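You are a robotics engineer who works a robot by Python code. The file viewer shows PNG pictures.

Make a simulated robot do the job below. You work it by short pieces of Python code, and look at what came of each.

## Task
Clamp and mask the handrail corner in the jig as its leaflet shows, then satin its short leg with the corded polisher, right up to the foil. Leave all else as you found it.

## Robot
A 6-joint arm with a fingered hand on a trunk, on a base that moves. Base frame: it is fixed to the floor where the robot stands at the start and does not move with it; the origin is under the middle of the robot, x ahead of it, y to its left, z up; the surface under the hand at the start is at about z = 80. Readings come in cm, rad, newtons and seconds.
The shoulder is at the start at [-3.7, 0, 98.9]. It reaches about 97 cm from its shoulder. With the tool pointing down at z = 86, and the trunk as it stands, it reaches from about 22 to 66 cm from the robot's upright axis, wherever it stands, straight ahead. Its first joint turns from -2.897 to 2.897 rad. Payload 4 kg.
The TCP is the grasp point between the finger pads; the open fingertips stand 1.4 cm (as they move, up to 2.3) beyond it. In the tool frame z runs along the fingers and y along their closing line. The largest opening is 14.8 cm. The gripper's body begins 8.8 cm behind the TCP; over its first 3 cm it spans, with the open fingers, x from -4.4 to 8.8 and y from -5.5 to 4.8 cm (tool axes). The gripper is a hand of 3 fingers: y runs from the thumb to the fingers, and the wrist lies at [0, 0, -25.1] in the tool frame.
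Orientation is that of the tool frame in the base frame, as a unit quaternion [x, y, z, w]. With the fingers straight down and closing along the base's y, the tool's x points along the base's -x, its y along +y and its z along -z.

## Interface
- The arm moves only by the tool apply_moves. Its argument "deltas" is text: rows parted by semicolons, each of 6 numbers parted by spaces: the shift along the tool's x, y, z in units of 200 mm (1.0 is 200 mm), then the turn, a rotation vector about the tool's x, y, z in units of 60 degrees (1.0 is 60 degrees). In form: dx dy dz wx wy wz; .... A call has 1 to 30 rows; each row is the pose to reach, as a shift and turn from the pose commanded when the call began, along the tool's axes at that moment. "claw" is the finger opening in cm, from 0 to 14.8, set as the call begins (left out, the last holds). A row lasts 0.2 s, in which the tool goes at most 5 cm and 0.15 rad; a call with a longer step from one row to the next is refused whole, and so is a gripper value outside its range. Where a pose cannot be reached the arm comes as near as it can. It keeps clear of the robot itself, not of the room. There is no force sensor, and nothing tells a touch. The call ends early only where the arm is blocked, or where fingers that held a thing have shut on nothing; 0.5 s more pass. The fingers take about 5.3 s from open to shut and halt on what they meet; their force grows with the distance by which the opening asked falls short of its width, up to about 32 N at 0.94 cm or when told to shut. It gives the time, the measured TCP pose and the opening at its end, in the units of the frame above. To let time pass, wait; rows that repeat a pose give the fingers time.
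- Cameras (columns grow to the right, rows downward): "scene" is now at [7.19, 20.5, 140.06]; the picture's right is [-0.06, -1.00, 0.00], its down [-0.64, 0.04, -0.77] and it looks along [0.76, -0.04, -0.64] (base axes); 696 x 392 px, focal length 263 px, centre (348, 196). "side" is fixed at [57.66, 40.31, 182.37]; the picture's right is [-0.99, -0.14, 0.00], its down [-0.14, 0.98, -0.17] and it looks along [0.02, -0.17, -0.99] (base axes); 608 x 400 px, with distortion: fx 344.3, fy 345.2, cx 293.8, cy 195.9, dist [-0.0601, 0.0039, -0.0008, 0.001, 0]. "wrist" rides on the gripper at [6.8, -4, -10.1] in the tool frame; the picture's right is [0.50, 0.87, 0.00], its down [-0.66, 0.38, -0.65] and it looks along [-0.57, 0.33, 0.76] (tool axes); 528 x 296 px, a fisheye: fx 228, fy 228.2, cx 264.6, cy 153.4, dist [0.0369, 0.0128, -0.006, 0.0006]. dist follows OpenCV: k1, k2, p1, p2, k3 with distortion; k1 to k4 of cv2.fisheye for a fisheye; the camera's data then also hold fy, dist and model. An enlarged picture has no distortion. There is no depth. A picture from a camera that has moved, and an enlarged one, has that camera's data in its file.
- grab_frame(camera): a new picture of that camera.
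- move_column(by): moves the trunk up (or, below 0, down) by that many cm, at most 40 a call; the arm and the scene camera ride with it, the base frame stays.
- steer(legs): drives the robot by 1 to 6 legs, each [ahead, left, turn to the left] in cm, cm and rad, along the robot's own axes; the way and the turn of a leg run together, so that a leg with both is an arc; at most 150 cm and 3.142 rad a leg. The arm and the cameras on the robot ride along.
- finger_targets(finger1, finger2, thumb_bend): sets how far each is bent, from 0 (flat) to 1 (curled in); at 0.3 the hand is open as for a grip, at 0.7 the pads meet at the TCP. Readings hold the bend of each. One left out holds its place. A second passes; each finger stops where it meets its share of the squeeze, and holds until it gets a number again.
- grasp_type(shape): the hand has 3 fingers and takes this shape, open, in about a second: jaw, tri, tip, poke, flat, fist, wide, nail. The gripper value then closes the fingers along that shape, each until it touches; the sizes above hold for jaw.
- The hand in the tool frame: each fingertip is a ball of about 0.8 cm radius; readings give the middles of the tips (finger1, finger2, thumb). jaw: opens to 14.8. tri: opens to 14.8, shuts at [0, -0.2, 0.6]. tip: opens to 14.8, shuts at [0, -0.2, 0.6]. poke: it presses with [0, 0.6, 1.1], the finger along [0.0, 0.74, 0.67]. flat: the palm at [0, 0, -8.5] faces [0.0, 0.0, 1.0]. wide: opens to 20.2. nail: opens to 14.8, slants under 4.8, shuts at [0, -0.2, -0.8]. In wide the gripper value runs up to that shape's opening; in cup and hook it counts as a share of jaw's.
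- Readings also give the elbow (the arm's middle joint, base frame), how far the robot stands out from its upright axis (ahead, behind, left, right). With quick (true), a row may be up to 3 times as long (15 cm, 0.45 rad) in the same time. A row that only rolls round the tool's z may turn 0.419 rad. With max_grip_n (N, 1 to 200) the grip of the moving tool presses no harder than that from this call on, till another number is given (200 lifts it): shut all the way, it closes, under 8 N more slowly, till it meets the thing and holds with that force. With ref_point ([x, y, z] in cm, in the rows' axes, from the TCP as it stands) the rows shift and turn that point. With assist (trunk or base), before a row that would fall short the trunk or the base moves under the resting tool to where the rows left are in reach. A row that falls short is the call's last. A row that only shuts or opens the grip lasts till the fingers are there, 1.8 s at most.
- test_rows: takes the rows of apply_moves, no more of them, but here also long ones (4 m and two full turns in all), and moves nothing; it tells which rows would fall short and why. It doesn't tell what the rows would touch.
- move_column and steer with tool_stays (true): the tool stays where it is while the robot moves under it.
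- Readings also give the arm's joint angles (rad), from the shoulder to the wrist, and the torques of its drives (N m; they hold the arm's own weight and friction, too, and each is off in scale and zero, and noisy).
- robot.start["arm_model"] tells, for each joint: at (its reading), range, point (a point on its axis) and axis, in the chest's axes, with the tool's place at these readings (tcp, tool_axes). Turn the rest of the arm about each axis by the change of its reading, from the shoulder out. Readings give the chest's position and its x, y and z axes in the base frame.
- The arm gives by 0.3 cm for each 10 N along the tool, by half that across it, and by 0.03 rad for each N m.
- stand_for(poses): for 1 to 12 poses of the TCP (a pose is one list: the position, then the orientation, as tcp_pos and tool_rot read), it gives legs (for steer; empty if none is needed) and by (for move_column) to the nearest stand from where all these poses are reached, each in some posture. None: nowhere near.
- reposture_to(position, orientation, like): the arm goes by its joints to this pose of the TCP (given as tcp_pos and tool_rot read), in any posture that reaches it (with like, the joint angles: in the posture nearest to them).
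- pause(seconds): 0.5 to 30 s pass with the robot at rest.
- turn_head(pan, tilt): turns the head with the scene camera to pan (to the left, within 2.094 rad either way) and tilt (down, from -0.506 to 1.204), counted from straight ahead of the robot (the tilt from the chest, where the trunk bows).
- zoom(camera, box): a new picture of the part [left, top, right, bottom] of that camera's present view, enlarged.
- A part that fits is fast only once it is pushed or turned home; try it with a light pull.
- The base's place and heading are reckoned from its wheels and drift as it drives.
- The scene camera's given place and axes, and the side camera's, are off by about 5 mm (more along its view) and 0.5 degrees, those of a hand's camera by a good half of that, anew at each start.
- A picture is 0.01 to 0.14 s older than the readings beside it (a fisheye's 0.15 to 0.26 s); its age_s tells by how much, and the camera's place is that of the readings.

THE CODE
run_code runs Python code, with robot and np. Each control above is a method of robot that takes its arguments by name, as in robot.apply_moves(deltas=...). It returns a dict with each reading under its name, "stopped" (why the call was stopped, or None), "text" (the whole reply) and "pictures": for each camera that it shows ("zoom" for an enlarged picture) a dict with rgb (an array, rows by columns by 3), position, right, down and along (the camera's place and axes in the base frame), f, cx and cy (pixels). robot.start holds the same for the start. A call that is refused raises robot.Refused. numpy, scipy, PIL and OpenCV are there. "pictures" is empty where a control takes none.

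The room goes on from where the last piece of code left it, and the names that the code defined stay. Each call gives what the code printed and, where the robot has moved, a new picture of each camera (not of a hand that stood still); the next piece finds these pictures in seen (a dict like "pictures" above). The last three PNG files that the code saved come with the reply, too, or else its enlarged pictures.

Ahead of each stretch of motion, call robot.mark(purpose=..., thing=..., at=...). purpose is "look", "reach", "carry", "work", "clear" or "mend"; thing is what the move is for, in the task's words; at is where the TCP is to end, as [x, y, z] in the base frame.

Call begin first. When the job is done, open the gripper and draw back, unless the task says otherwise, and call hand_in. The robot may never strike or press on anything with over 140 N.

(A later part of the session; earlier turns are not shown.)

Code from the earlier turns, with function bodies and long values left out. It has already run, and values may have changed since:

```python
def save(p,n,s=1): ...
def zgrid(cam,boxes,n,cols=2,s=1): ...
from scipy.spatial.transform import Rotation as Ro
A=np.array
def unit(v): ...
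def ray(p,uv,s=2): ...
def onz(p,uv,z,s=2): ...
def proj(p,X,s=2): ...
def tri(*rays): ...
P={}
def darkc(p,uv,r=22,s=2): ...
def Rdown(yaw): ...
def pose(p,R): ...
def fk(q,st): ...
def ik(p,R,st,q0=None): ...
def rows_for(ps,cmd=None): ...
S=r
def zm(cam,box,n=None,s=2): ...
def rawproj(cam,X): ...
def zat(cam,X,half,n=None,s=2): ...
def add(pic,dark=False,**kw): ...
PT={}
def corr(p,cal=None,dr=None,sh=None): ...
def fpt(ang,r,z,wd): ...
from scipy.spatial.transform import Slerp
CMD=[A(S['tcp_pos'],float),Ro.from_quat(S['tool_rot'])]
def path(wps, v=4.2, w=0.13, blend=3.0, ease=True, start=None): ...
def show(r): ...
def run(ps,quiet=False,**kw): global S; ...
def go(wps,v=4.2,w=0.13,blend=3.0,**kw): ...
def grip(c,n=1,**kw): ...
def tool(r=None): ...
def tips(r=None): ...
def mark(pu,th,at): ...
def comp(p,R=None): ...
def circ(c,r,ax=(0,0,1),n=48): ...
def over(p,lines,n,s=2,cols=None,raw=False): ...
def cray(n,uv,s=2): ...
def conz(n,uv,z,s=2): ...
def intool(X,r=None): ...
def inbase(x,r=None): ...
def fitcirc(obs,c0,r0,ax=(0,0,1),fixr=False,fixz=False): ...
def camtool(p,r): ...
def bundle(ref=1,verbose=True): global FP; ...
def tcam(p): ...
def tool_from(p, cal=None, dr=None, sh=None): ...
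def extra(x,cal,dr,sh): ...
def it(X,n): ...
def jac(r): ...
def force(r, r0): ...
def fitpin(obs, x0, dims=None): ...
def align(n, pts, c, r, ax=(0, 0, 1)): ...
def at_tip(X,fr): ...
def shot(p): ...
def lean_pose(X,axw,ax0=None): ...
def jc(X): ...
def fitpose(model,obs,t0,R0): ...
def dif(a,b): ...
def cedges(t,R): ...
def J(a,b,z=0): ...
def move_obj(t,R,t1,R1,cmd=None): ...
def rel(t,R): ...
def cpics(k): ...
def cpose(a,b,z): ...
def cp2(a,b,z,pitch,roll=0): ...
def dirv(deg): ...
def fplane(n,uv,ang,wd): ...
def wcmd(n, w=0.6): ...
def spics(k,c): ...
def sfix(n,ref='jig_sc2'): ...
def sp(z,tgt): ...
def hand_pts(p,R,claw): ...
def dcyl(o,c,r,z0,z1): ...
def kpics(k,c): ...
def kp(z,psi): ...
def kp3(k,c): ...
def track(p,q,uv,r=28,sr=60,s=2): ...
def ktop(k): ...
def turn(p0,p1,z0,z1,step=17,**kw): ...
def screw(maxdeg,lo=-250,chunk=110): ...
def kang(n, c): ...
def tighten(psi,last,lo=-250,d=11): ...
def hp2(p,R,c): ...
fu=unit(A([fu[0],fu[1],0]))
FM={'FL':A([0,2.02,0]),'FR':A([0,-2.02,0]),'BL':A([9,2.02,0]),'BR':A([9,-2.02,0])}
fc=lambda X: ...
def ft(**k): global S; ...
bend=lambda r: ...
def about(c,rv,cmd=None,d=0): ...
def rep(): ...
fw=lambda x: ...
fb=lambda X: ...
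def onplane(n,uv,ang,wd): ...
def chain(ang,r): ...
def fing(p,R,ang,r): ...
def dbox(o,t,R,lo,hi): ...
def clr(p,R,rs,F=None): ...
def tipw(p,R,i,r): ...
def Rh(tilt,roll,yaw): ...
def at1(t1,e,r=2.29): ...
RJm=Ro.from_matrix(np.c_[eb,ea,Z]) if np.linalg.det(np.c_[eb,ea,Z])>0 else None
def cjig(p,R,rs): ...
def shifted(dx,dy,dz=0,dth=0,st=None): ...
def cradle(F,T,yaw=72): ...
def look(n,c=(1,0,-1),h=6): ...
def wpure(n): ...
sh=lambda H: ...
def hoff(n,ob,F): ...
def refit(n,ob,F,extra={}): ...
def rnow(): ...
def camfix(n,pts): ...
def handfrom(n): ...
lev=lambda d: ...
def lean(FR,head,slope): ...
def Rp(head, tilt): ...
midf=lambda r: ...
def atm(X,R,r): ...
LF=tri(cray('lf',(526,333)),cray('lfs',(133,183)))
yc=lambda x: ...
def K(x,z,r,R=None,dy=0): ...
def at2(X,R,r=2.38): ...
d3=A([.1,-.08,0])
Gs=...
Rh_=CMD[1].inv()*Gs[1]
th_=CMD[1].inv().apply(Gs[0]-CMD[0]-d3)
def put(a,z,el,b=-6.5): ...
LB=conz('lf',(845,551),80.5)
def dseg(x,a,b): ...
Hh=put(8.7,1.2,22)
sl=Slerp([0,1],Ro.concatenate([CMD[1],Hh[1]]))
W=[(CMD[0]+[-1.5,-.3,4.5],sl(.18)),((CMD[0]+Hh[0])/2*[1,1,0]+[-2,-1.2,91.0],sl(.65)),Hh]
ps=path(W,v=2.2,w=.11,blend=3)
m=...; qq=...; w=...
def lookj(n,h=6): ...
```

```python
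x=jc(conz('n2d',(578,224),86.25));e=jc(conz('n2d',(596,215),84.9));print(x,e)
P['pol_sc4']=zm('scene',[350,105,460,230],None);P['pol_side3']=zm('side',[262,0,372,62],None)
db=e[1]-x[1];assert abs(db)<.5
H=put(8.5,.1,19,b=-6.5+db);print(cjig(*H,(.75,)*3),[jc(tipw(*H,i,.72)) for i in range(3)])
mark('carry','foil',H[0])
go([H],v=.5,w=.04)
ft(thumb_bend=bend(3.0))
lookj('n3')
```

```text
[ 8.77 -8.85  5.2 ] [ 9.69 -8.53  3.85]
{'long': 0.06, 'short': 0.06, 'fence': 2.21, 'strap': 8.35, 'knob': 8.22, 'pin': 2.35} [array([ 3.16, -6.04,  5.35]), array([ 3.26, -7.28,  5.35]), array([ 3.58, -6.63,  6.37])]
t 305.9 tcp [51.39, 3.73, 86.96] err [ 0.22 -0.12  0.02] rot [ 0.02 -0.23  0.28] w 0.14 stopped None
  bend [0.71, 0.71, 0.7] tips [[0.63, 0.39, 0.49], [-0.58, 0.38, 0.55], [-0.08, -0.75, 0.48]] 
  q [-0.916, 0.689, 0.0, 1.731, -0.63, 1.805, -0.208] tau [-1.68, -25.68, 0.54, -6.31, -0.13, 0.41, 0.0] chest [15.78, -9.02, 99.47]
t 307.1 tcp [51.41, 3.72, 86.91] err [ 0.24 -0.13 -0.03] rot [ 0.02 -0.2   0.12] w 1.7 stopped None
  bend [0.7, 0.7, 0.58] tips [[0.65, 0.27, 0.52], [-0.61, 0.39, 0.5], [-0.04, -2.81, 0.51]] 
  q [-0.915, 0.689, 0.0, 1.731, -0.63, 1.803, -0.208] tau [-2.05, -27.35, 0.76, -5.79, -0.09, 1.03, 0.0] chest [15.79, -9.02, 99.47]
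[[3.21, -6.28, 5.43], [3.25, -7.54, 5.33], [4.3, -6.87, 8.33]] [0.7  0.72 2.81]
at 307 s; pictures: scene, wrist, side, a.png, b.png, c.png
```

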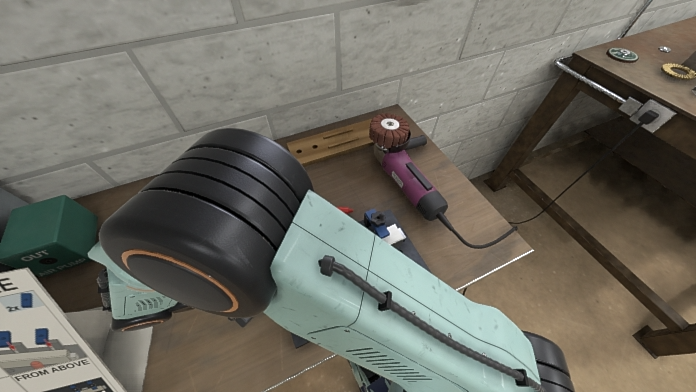

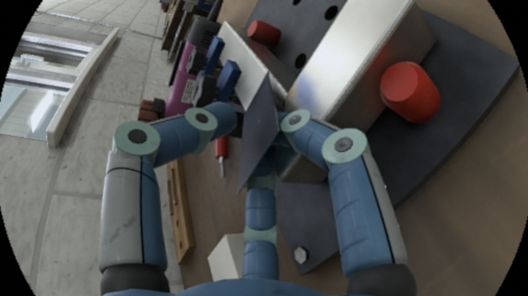

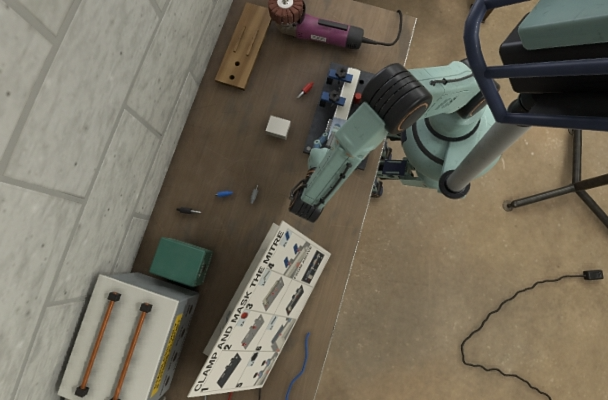

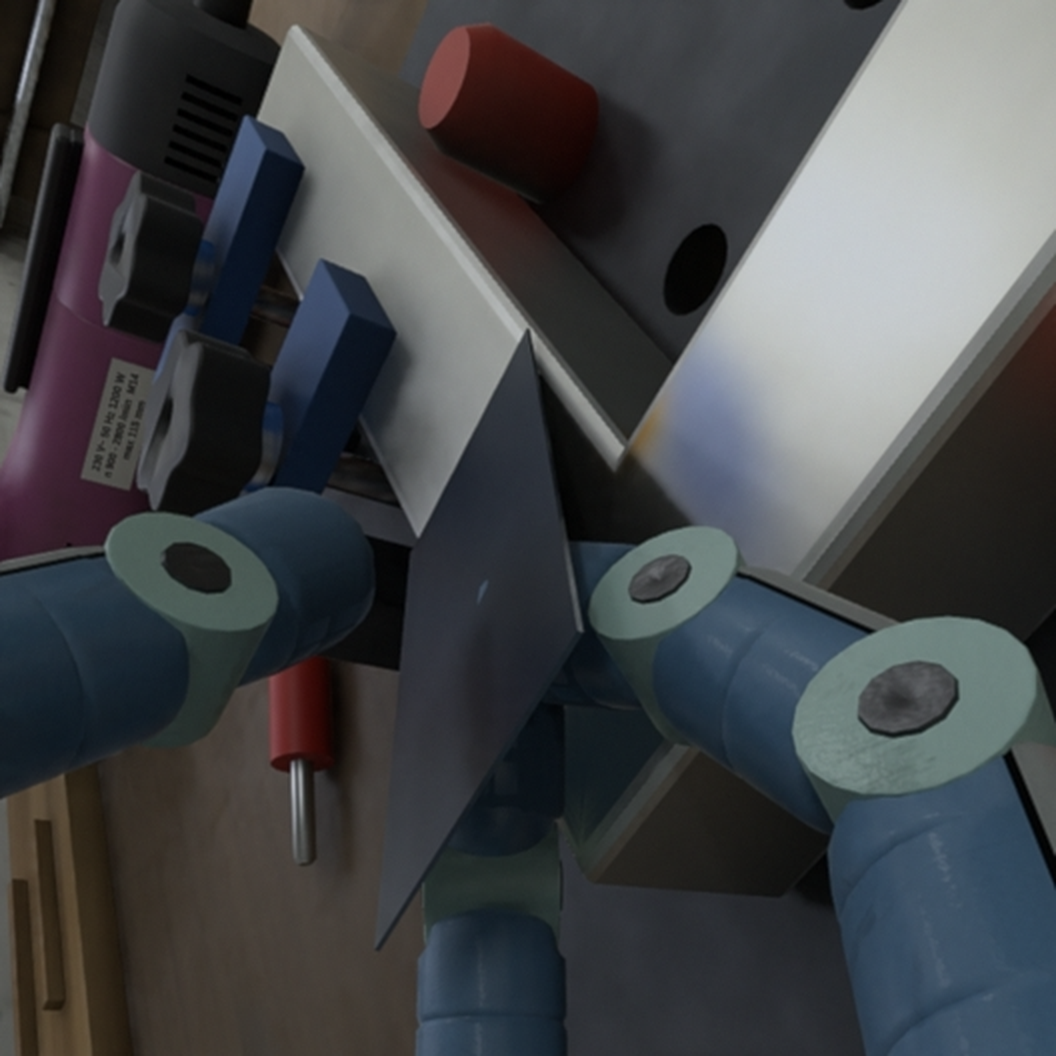

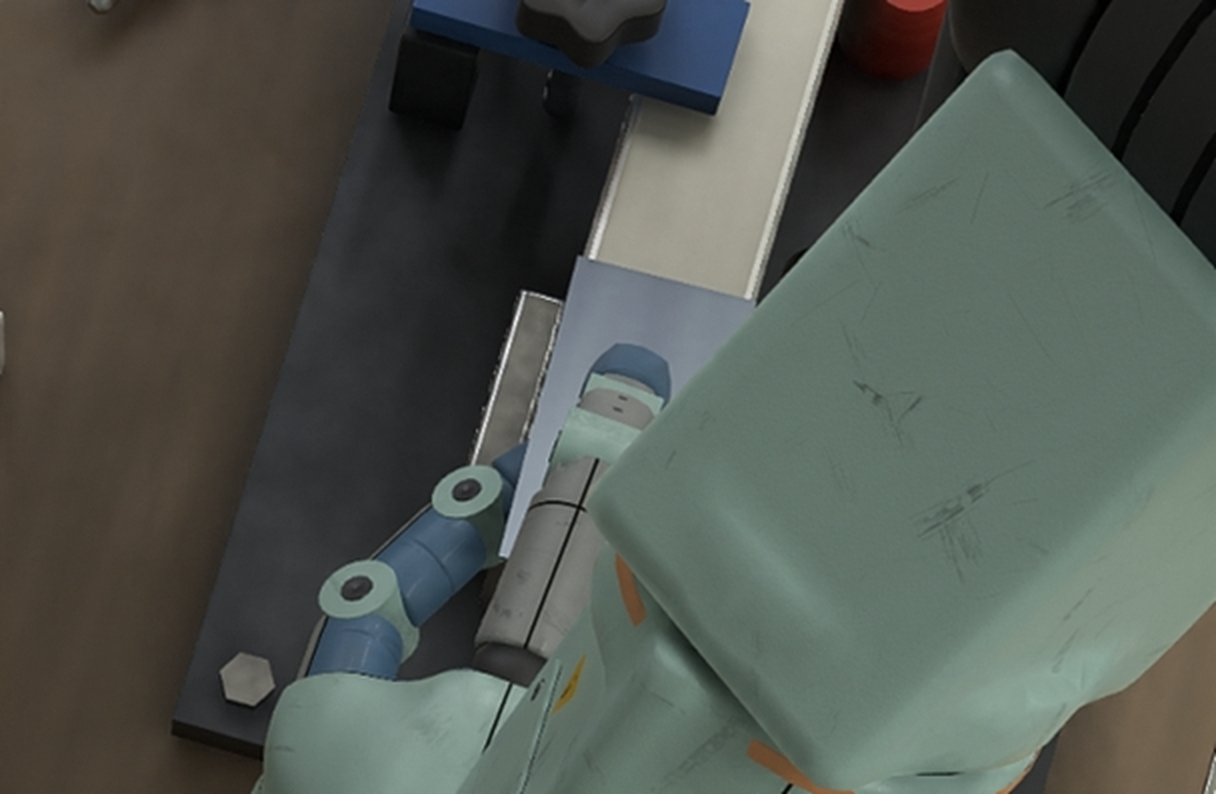

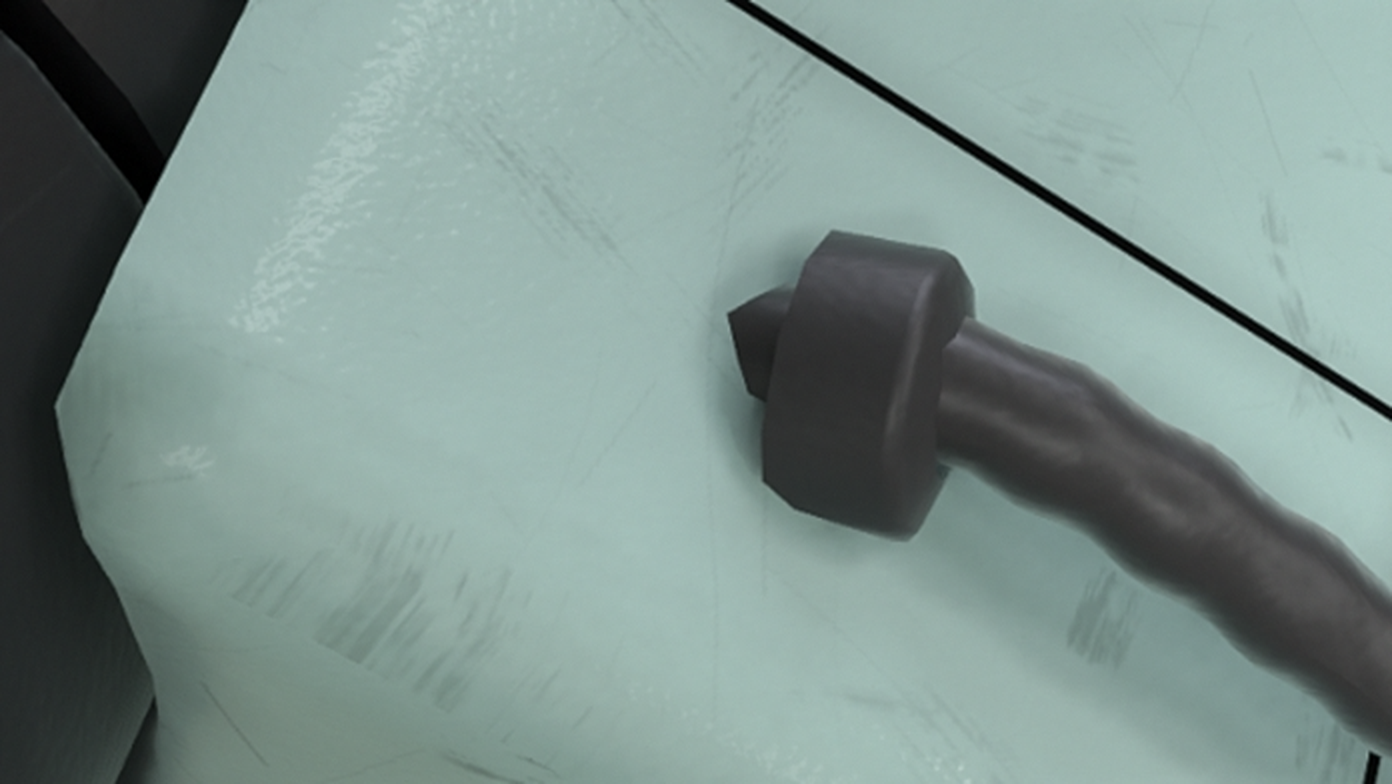

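```python
def tipj(a,b,z,el,r=.72,head=81.2):
    R=Rp(head,90-el);return (J(a,b,4+z)-R.apply([0,r/2,.55]),R)
print(jc(CMD[1].apply([0,.36,.55])+CMD[0]))
H=tipj(1.9,-6.55,2.0,32,head=79)
for T in(H,tipj(.3,-6.3,1,42),tipj(.25,-6.3,-1,45),tipj(-1.6,-6.3,0,52)):
    q,e=ik(*T,S);print(e,dseg(fk(q,S)[2][5],LF[0],LB),cjig(*T,(.72,.72,2.9)))
mark('carry','foil',tipj(.25,-6.3,-1,45)[0])
go([H],v=.35,w=.06)
lookj('n4')
```

```text
[ 3.17 -6.67  5.37]
0.0 8.626112200518794 {'long': 1.11, 'short': 1.11, 'fence': 3.4, 'strap': 8.91, 'knob': 8.37, 'pin': 3.37}
0.0 10.208785293524112 {'long': 0.54, 'short': 0.54, 'fence': 3.53, 'strap': 9.59, 'knob': 9.35, 'pin': 2.95}
0.0 10.93140672562506 {'long': 0.19, 'short': 0.19, 'fence': 2.67, 'strap': 9.24, 'knob': 9.27, 'pin': 2.21}
0.0 11.736254807540996 {'long': 1.17, 'short': 1.17, 'fence': 4.11, 'strap': 10.87, 'knob': 10.78, 'pin': 3.36}
t 308.6 tcp [51.39, 4.84, 87.64] err [ 0.18 -0.17 -0.01] rot [-0.09 -0.1  -0.09] w 1.93 stopped None
  bend [0.7, 0.7, 0.58] tips [[0.85, 0.36, 0.5], [-0.61, 0.39, 0.5], [-0.01, -3.06, 0.61]] 
  q [-0.937, 0.559, 0.0, 1.794, -0.602, 1.656, -0.251] tau [-1.93, -25.43, 0.71, -6.23, -0.21, 1.09, -0.09] chest [15.79, -9.02, 99.47]
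[[1.96, -5.91, 6.02], [2.0, -7.37, 6.0], [3.9, -6.69, 8.87]] [0.92 0.72 3.06]
at 310 s; pictures: scene, wrist, side, a.png, b.png, c.png
```

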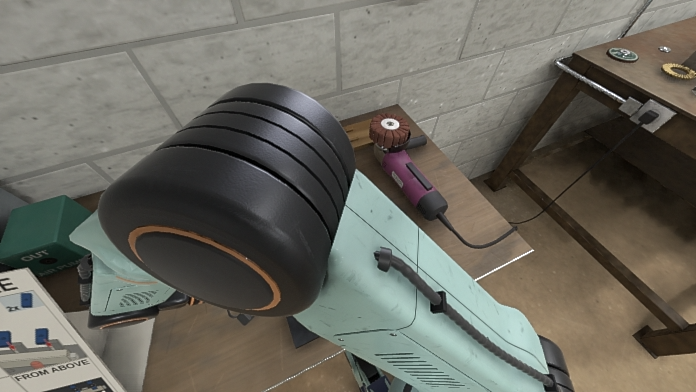

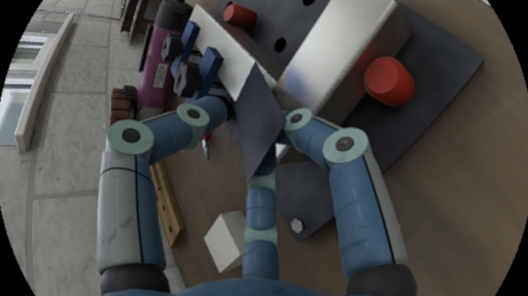

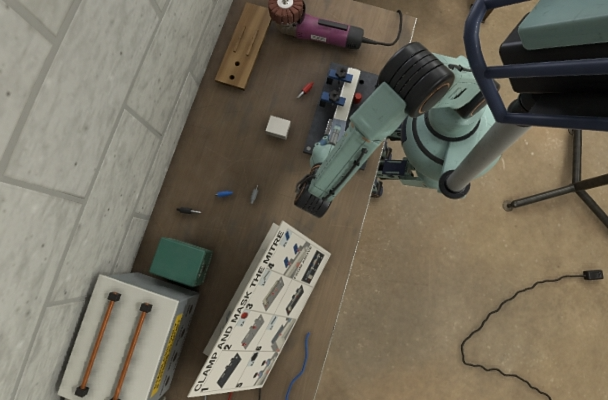

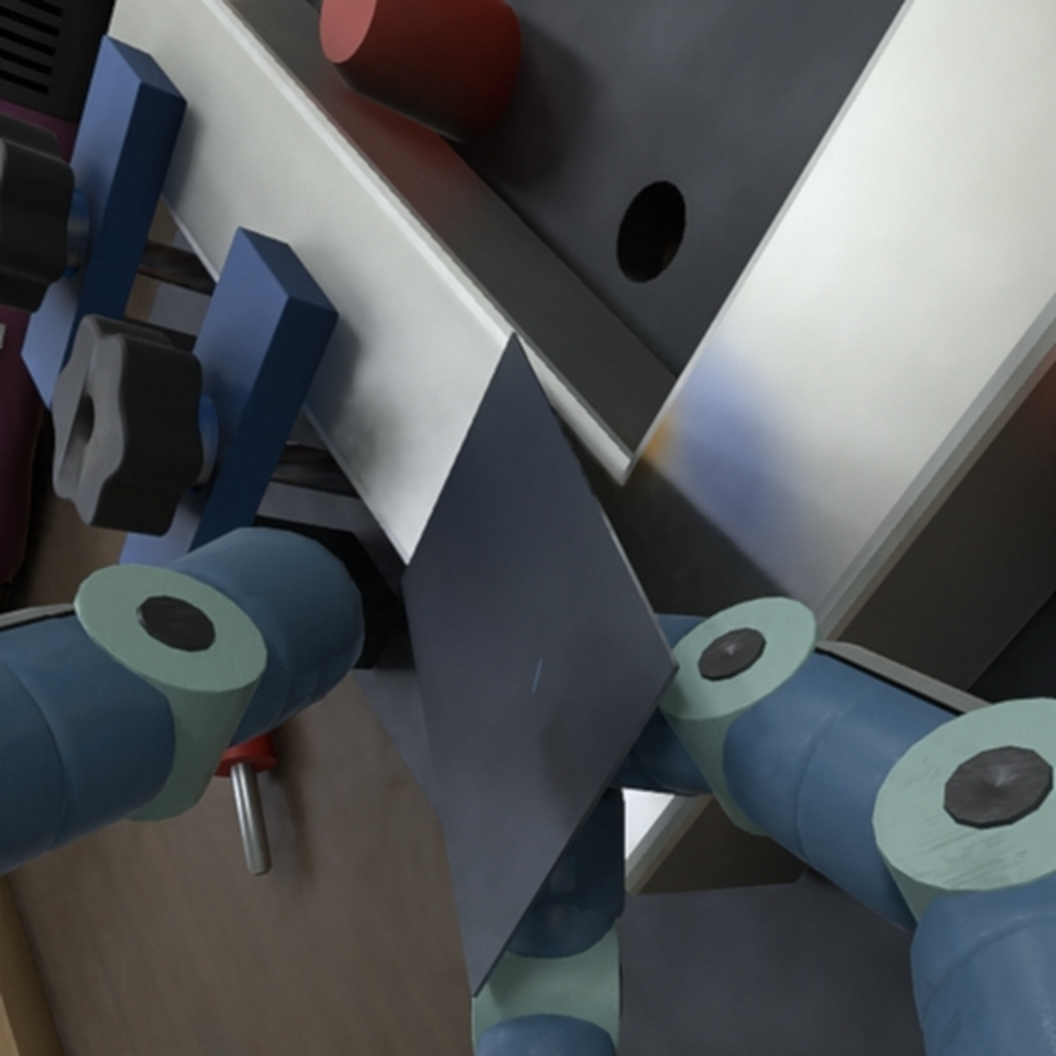

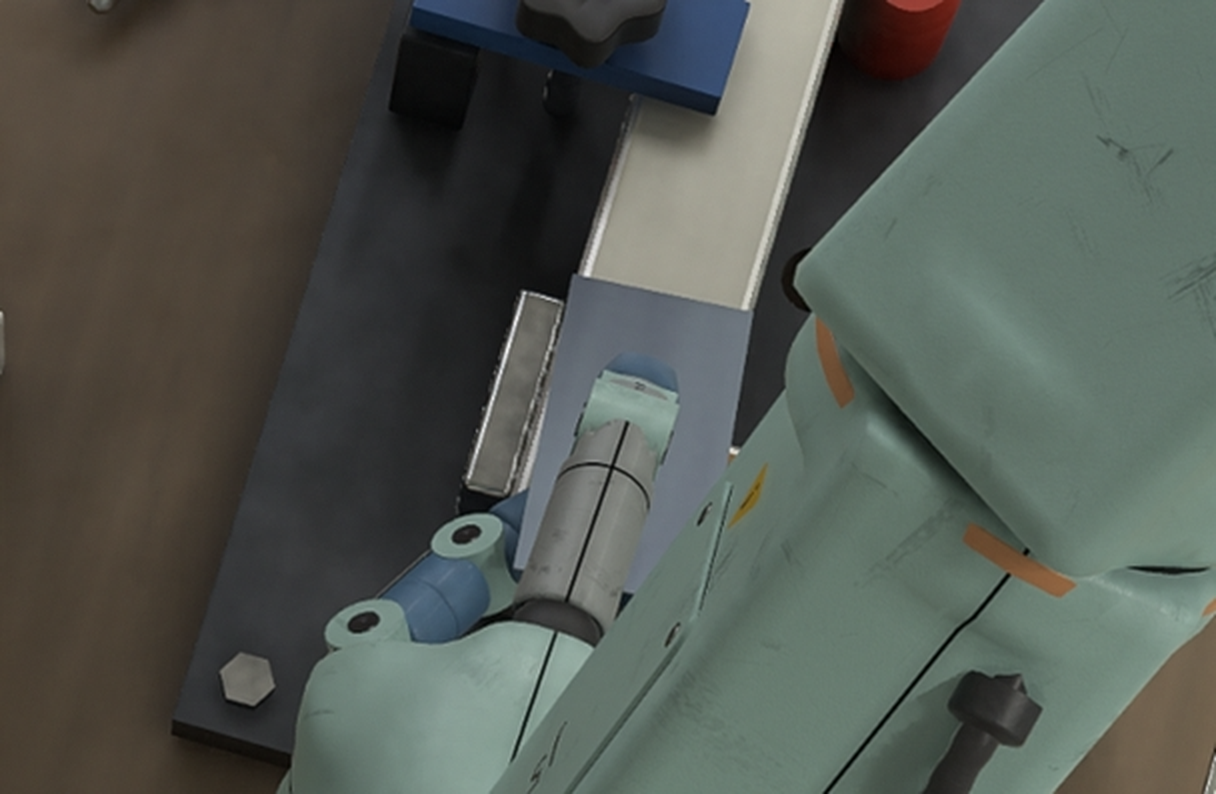

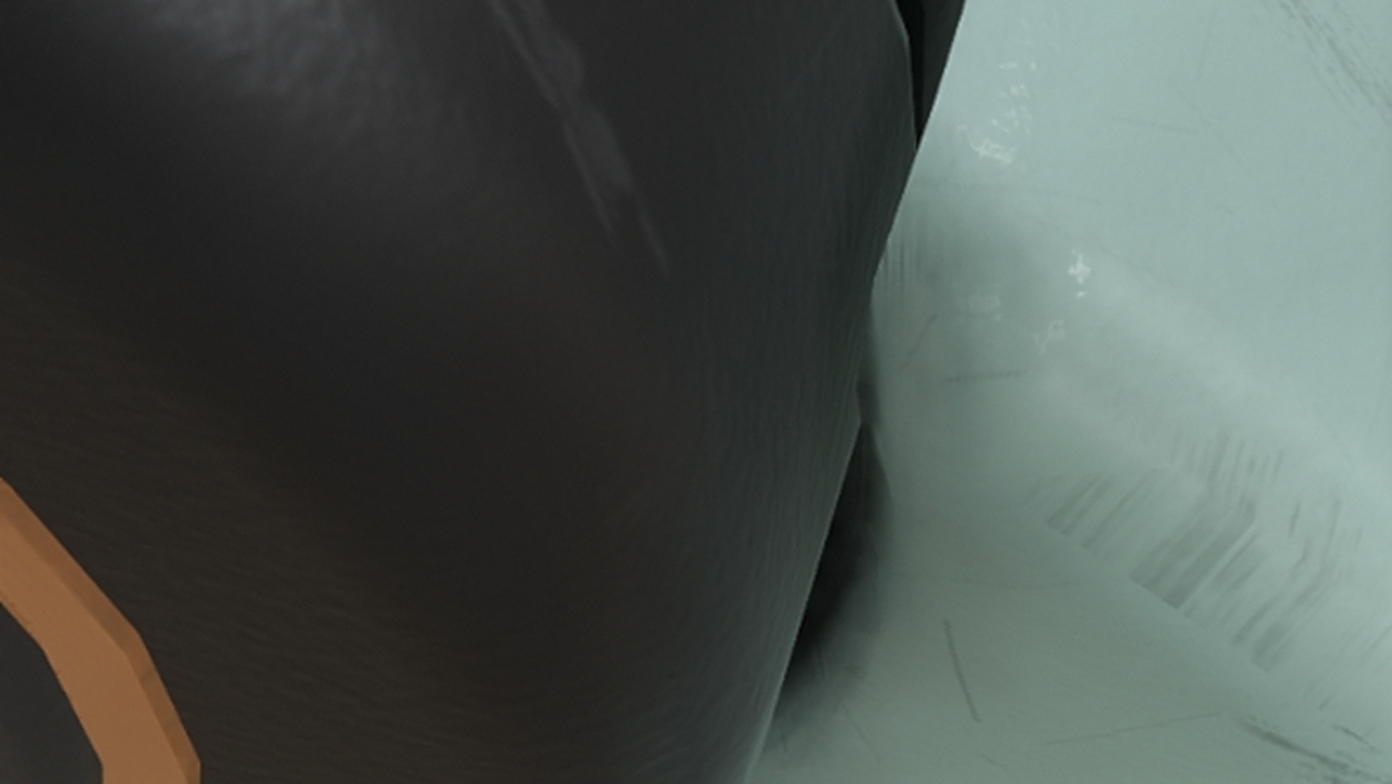

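```python
W=[tipj(.05,-6.7,2.0,40,head=80),tipj(-.05,-6.8,-1.3,41)]
ps=path(W,v=.45,w=.06,blend=.6)
print([min(cjig(*q,(.8,.8,3)).values()) for q in ps],min(dseg(fk(ik(*q,S)[0],S)[2][5],LF[0],LB) for q in ps))
run(ps)
lookj('n5')
```

```text
[1.09, 1.11, 1.13, 1.23, 1.27, 1.16, 0.89, 0.65, 0.5, 0.47, 0.49, 0.5, 0.51, 0.38] 8.644762902637178
t 312.6 tcp [51.89, 6.66, 84.32] err [ 0.16 -0.14 -0.06] rot [-0.15  0.33  0.09] w 1.93 stopped None
  bend [0.7, 0.7, 0.58] tips [[0.85, 0.36, 0.5], [-0.61, 0.39, 0.5], [-0.01, -3.06, 0.61]] 
  q [-0.941, 0.548, 0.0, 1.824, -0.588, 1.482, -0.269] tau [-1.6, -25.39, 0.8, -5.93, -0.23, 0.98, -0.04] chest [15.79, -9.01, 99.47]
[[0.03, -6.13, 2.68], [0.01, -7.59, 2.65], [2.35, -7.01, 5.19]] [0.92 0.72 3.06]
at 313 s; pictures: scene, wrist, side, a.png, b.png, c.png
```

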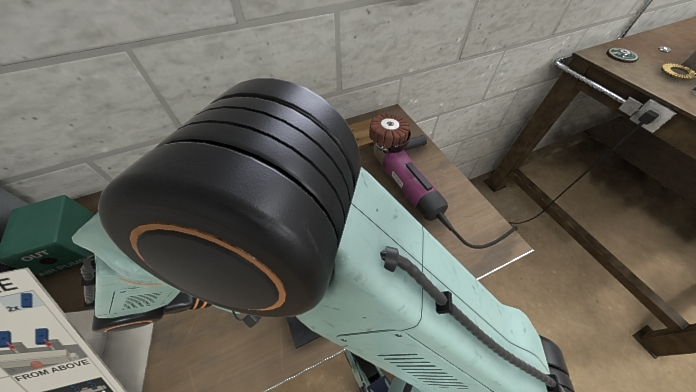

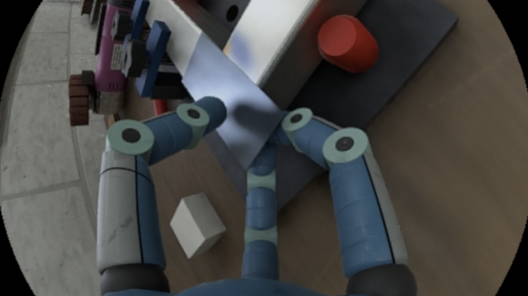

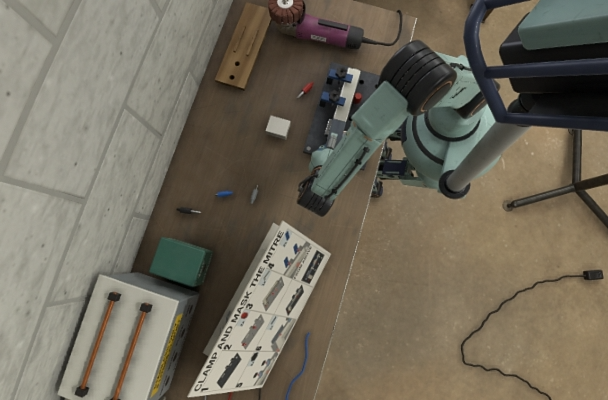

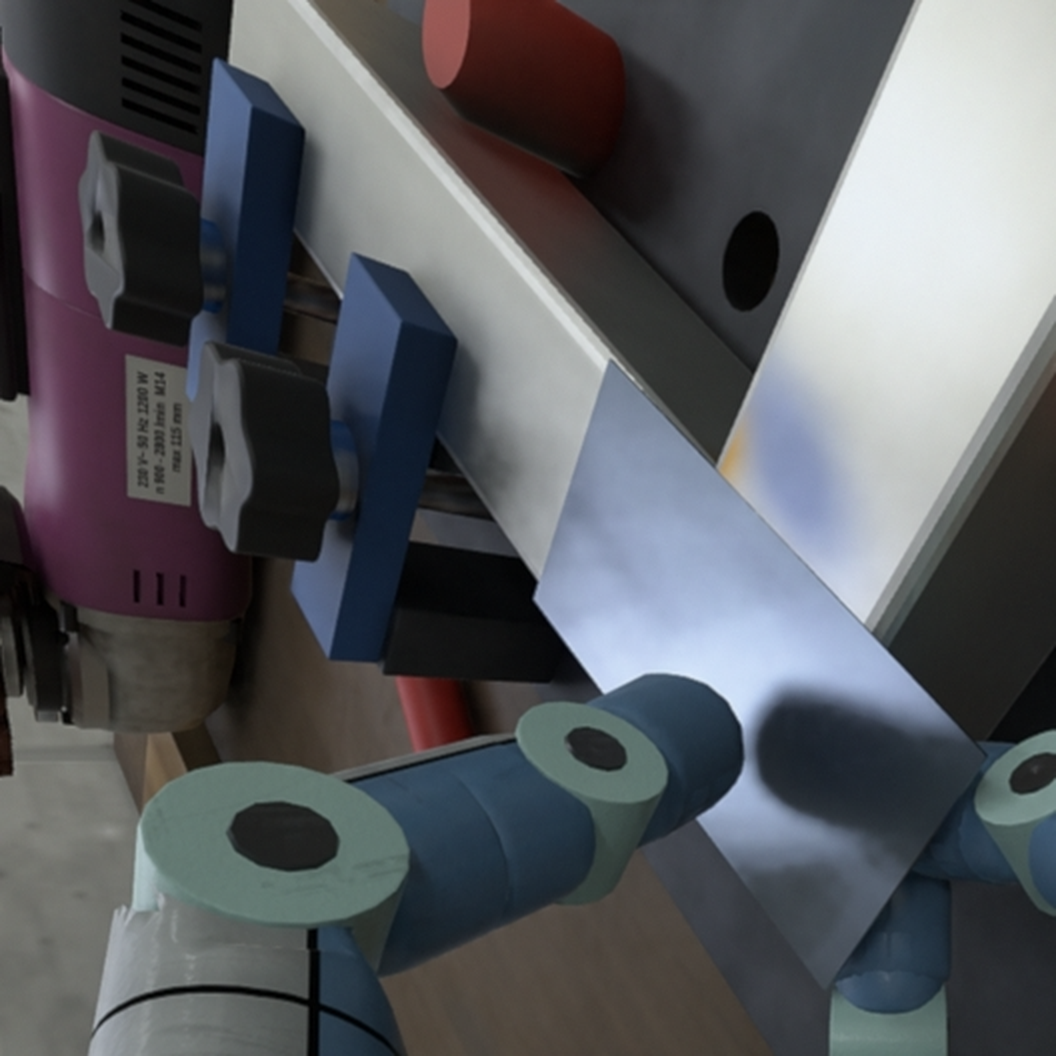

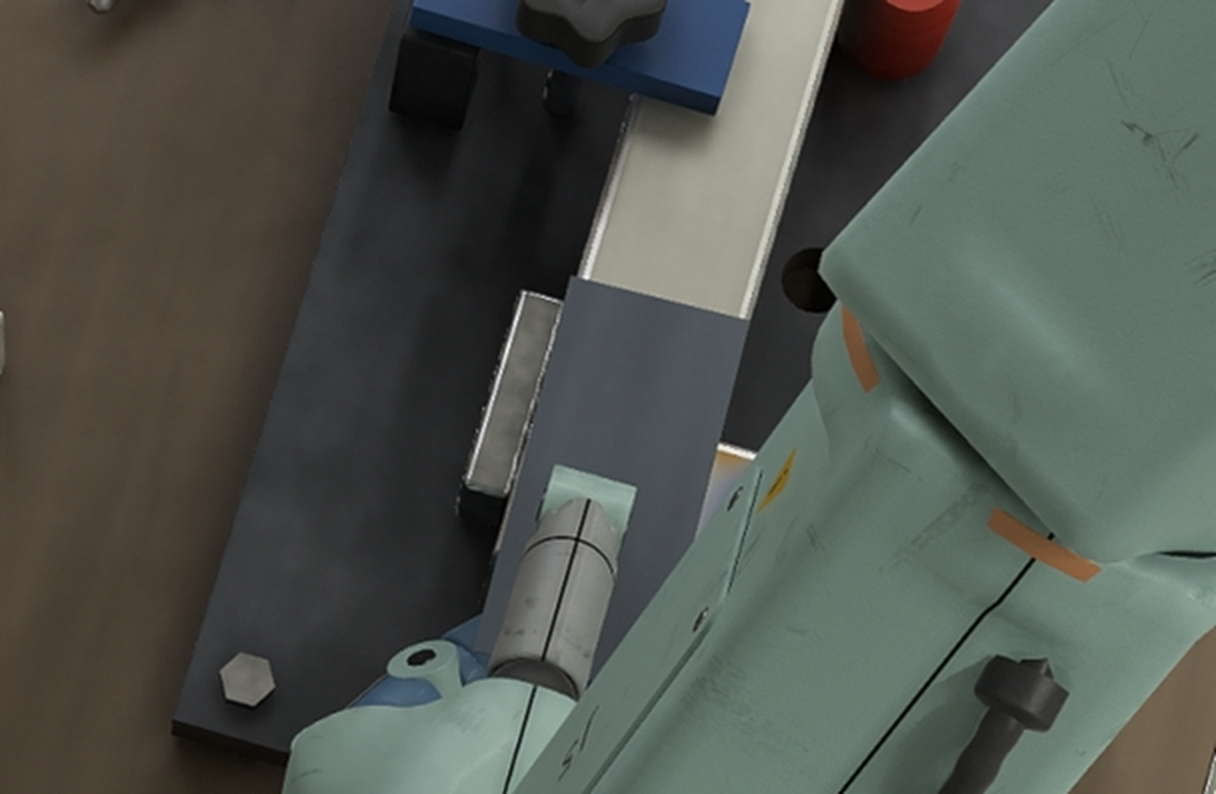

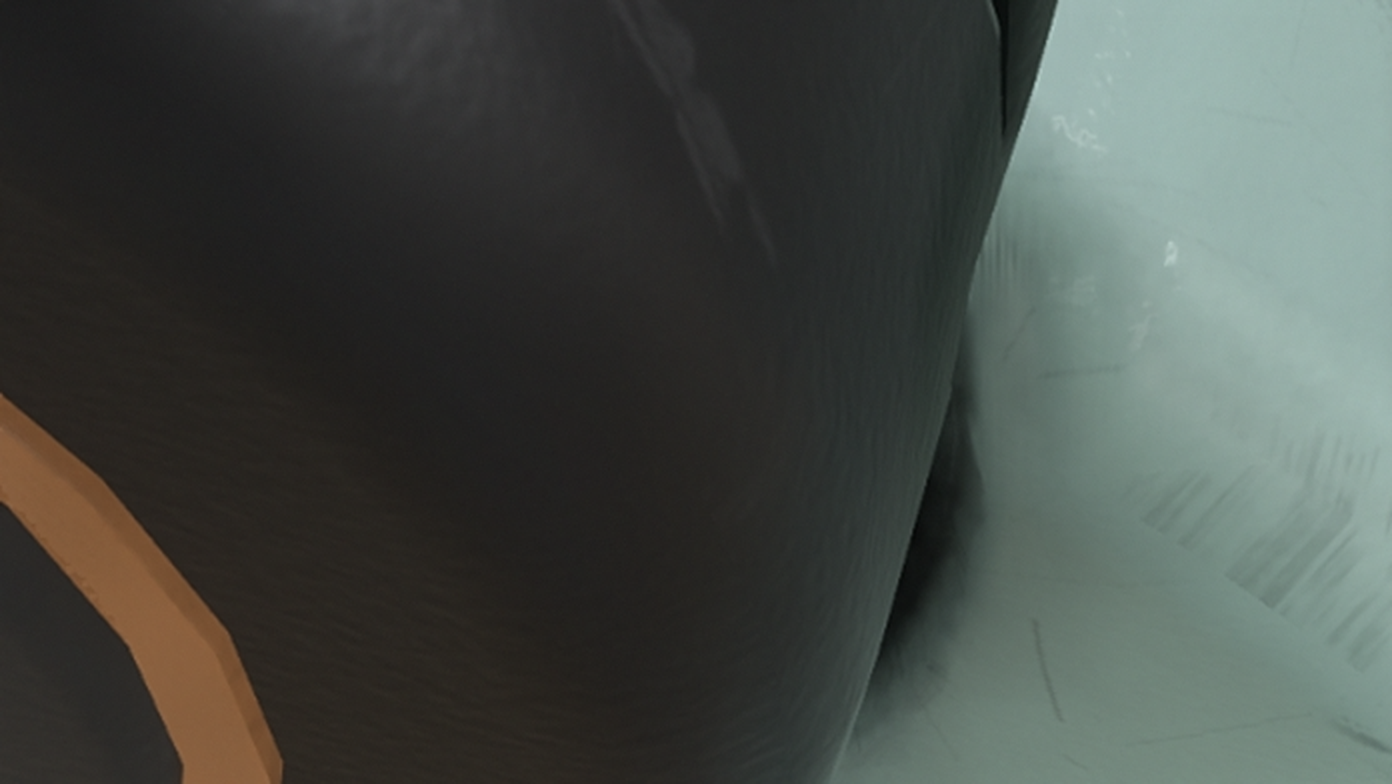

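```python
for nm,uv in(('FRo',(570,276)),('FLi',(747,320)),('inner edge',(696,530)),('tube outer',(580,270)),('tube inner',(749,312)),('inner corner',(719,444))): print(nm,jc(conz('n5d',uv,85.08)))
for nm,uv in(('FLi',(611,360)),('FRo',(534,598)),('Bi',(986,752)),('Bo',(826,989)),('inner corner',(718,467)),('outer edge',(888,646))): print(nm,jc(conz('n5',uv,85.08)))
W=[tipj(-2.2,-6.4,-1.3,46),tipj(-2.25,-6.35,.0,48,r=1.45)]
ps=path(W,v=.8,w=.06,blend=.5)
print([min(cjig(*q,(1.45,1.45,3)).values()) for q in ps],min(dseg(fk(ik(*q,S)[0],S)[2][5],LF[0],LB) for q in ps))
mark('work','foil',tipj(.45,-6.35,0,48,r=1.45)[0])
run(ps,quiet=True)
ft(finger1=bend(1.45),finger2=bend(1.45))
go([tipj(-.1,-6.35,.0,48,r=1.45)],v=.4)
lookj('n6')
```

```text
FRo [ 8.05 -8.7   4.03]
FLi [ 8.19 -4.63  4.03]
inner edge [ 3.14 -4.41  4.03]
tube outer [ 8.25 -8.52  4.03]
tube inner [ 8.39 -4.64  4.03]
inner corner [ 5.21 -4.45  4.03]
FLi [ 8.23 -4.5   4.03]
FRo [ 8.16 -8.61  4.03]
Bi [-0.71 -4.16  4.03]
Bo [-0.88 -8.27  4.03]
inner corner [ 5.18 -4.34  4.03]
outer edge [ 1.21 -4.2   4.03]
[0.36, 0.31, 0.33, 0.67, 1.16, 1.54, 1.75] 8.978282405243599
t 315.2 tcp [51.75, 8.65, 85.95] err [ 0.19 -0.05  0.01] rot [ 0.13 -0.25  0.17] w 2.52 stopped None
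  bend [0.66, 0.66, 0.58] tips [[1.29, 0.7, 0.58], [-1.31, 0.67, 0.62], [-0.01, -3.06, 0.61]] 
  q [-0.956, 0.466, 0.0, 1.834, -0.546, 1.426, -0.295] tau [-1.78, -24.07, 0.4, -7.25, -0.23, 0.96, -0.05] chest [15.79, -9.02, 99.47]
t 317.1 tcp [51.4, 6.33, 85.74] err [ 0.16 -0.25 -0.2 ] rot [ 0.02 -0.2   0.28] w 2.53 stopped None
  bend [0.66, 0.66, 0.58] tips [[1.34, 0.84, 0.62], [-1.35, 0.79, 0.61], [-0.01, -3.06, 0.61]] 
  q [-0.932, 0.428, 0.0, 1.901, -0.562, 1.393, -0.297] tau [-0.94, -22.28, 0.87, -7.27, -0.31, 1.06, -0.1] chest [15.78, -9.02, 99.47]
[[0.08, -5.21, 3.66], [0.1, -7.9, 3.71], [2.97, -6.57, 6.28]] [1.58 1.56 3.06]
at 317 s; pictures: scene, wrist, side, a.png, b.png, c.png
```

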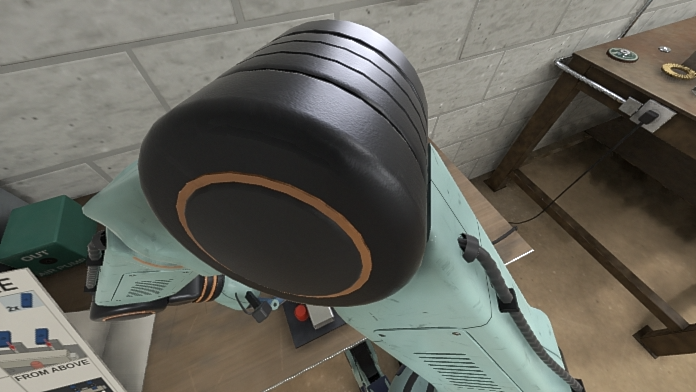

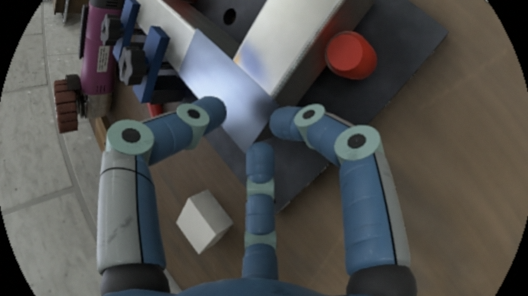

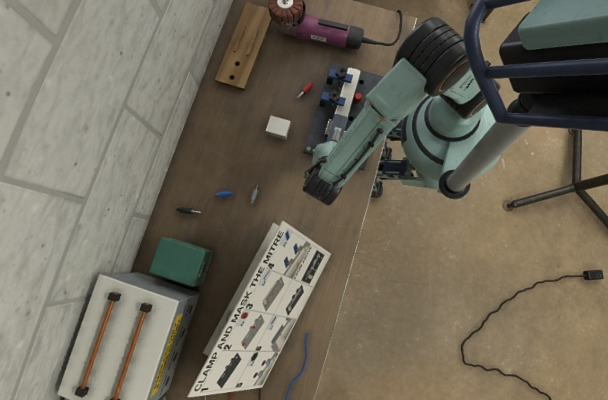

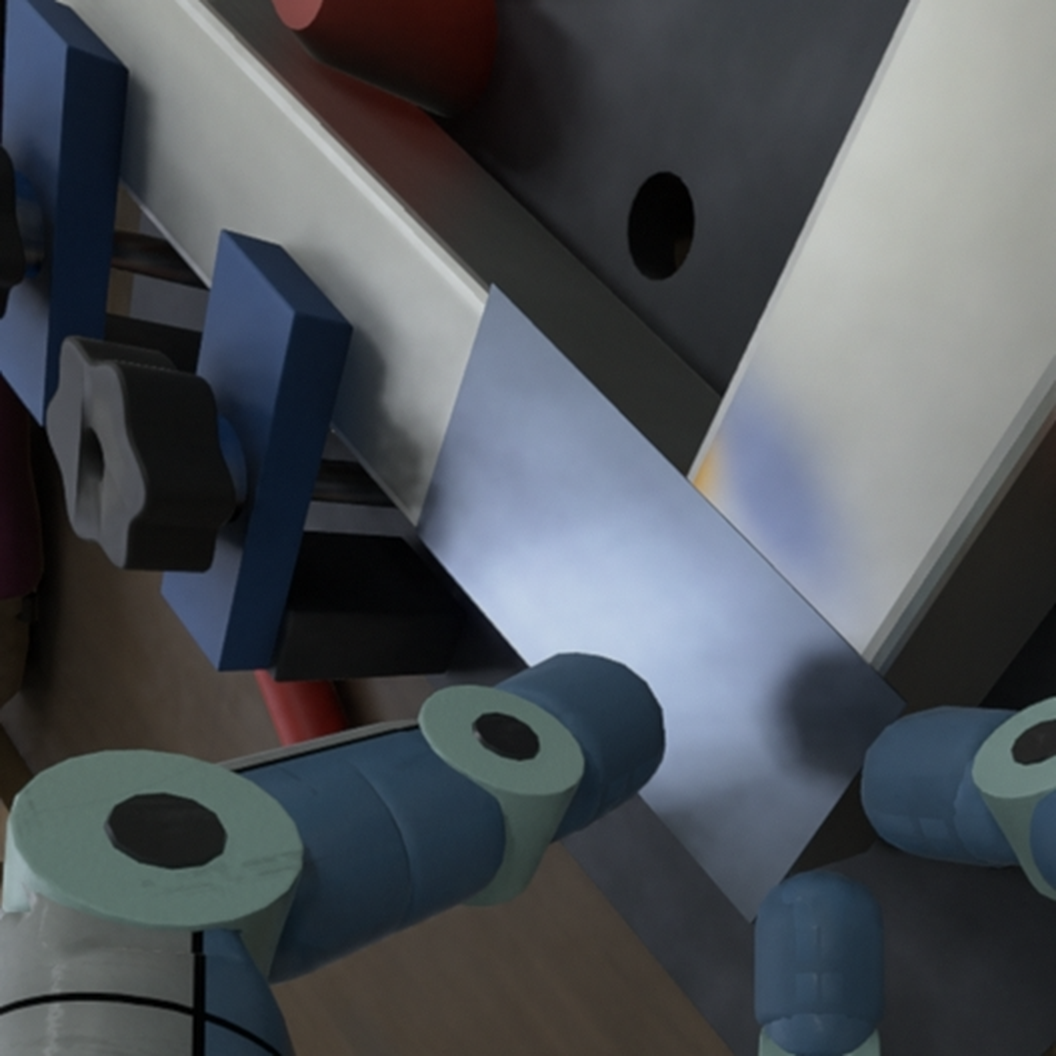

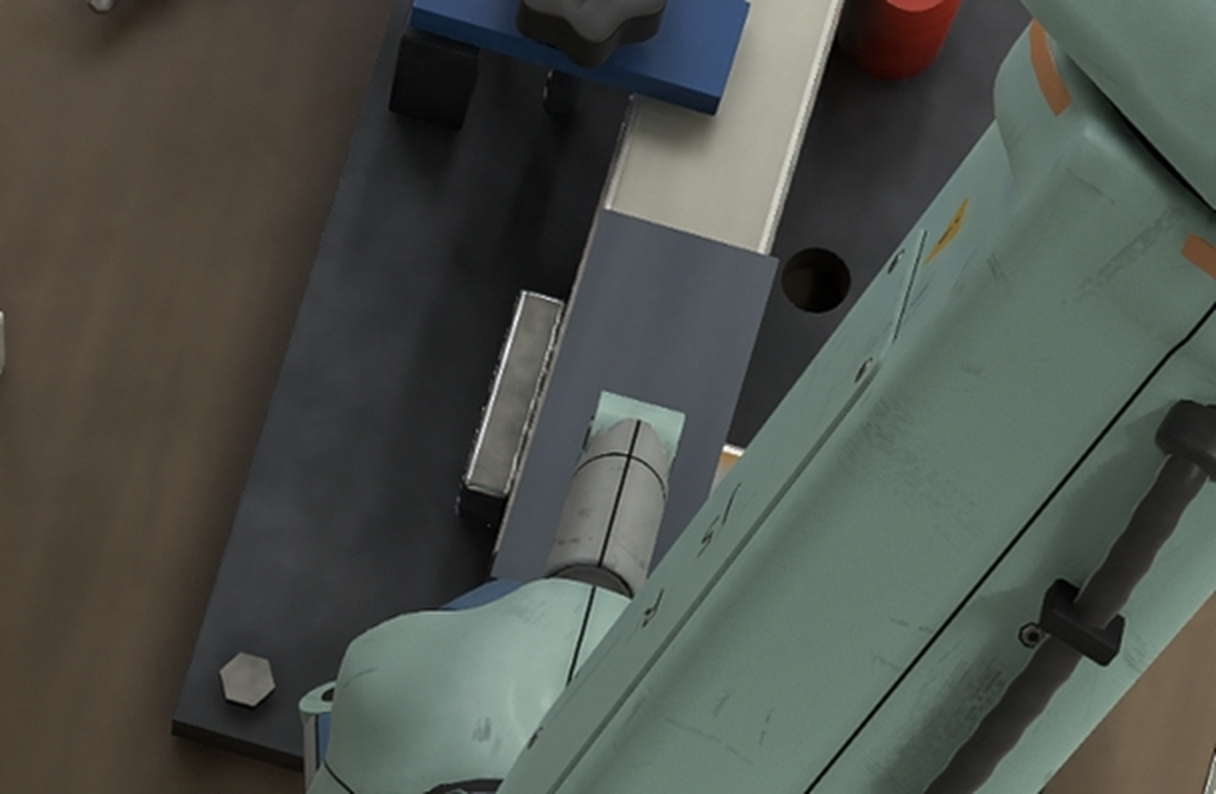

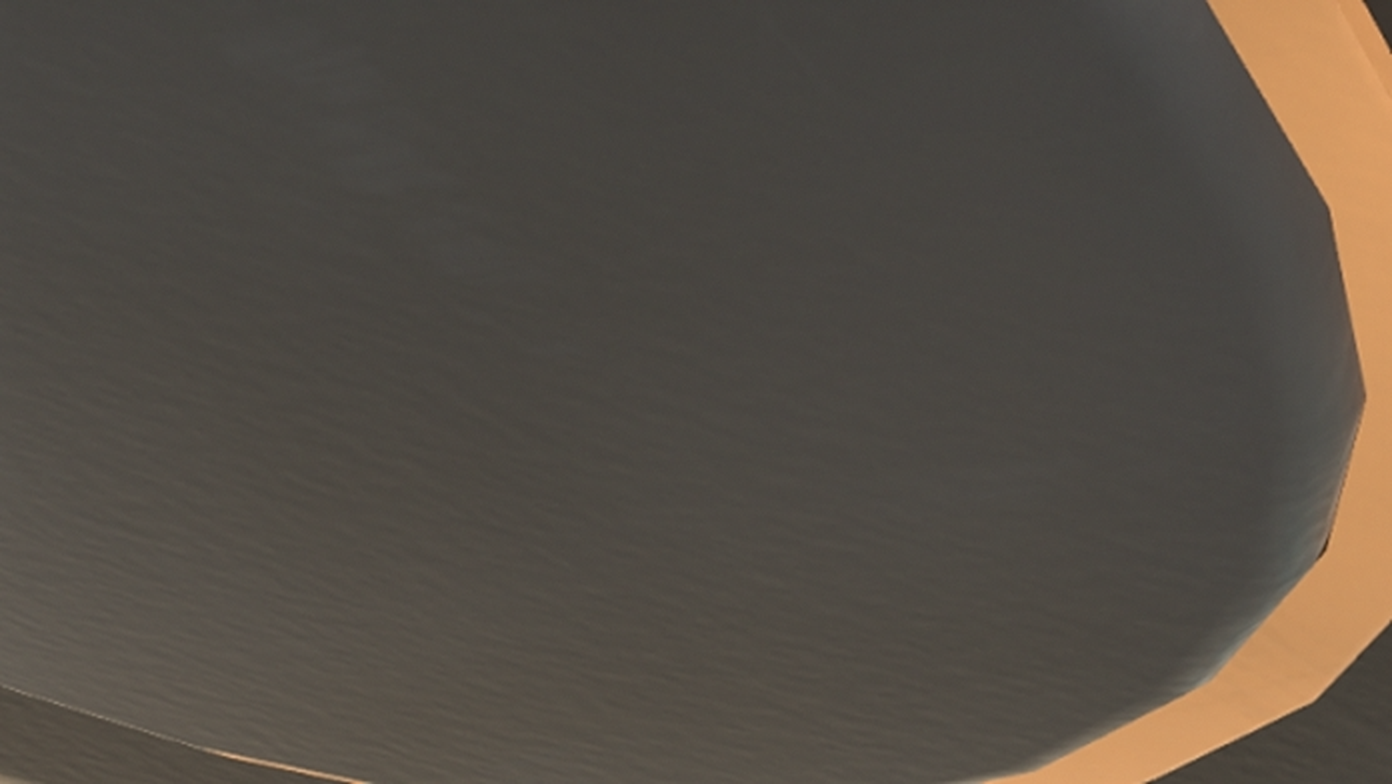

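```python
for nm,uv in(('Fo',(602,208)),('Fi',(778,259)),('Bo',(490,576)),('tube outer',(600,203)),('tube inner',(769,251))): print(nm,jc(conz('n6d',uv,85.08)))
for nm,uv in(('Fi',(493,284)),('Fo',(415,528)),('Bi',(906,705)),('Bo',(751,922)),('outer edge',(884,668))): print(nm,jc(conz('n6',uv,85.08)))
r1=S
go([tipj(.33,-6.52,.05,48,r=1.45)],v=.15)
print(force(S,r1))
lookj('n7');P['n7d']=zat('side',J(6,-6.5,4),5,'b.png')
```

```text
Fo [ 9.8  -8.45  4.03]
Fi [ 9.78 -4.35  4.03]
Bo [ 0.8  -8.48  4.03]
tube outer [ 9.91 -8.52  4.03]
tube inner [ 9.9  -4.59  4.03]
Fi [ 9.91 -4.29  4.03]
Fo [ 9.96 -8.38  4.03]
Bi [ 0.82 -4.35  4.03]
Bo [ 0.87 -8.45  4.03]
outer edge [ 1.34 -4.21  4.03]
t 318.6 tcp [51.43, 5.92, 85.94] err [ 0.09 -0.2  -0.05] rot [ 0.13 -0.25  0.17] w 2.54 stopped None
  bend [0.66, 0.66, 0.58] tips [[1.34, 0.84, 0.62], [-1.35, 0.79, 0.61], [-0.01, -3.06, 0.61]] 
  q [-0.923, 0.421, 0.0, 1.908, -0.567, 1.389, -0.302] tau [-1.12, -23.26, 0.94, -6.63, -0.36, 1.09, -0.08] chest [15.79, -9.01, 99.47]
[-1.23 -0.46  2.3 ]
[[0.48, -5.31, 3.86], [0.5, -8.0, 3.91], [3.38, -6.65, 6.48]] [1.58 1.56 3.06]
at 319 s; pictures: scene, wrist, side, a.png, c.png, b.png
```

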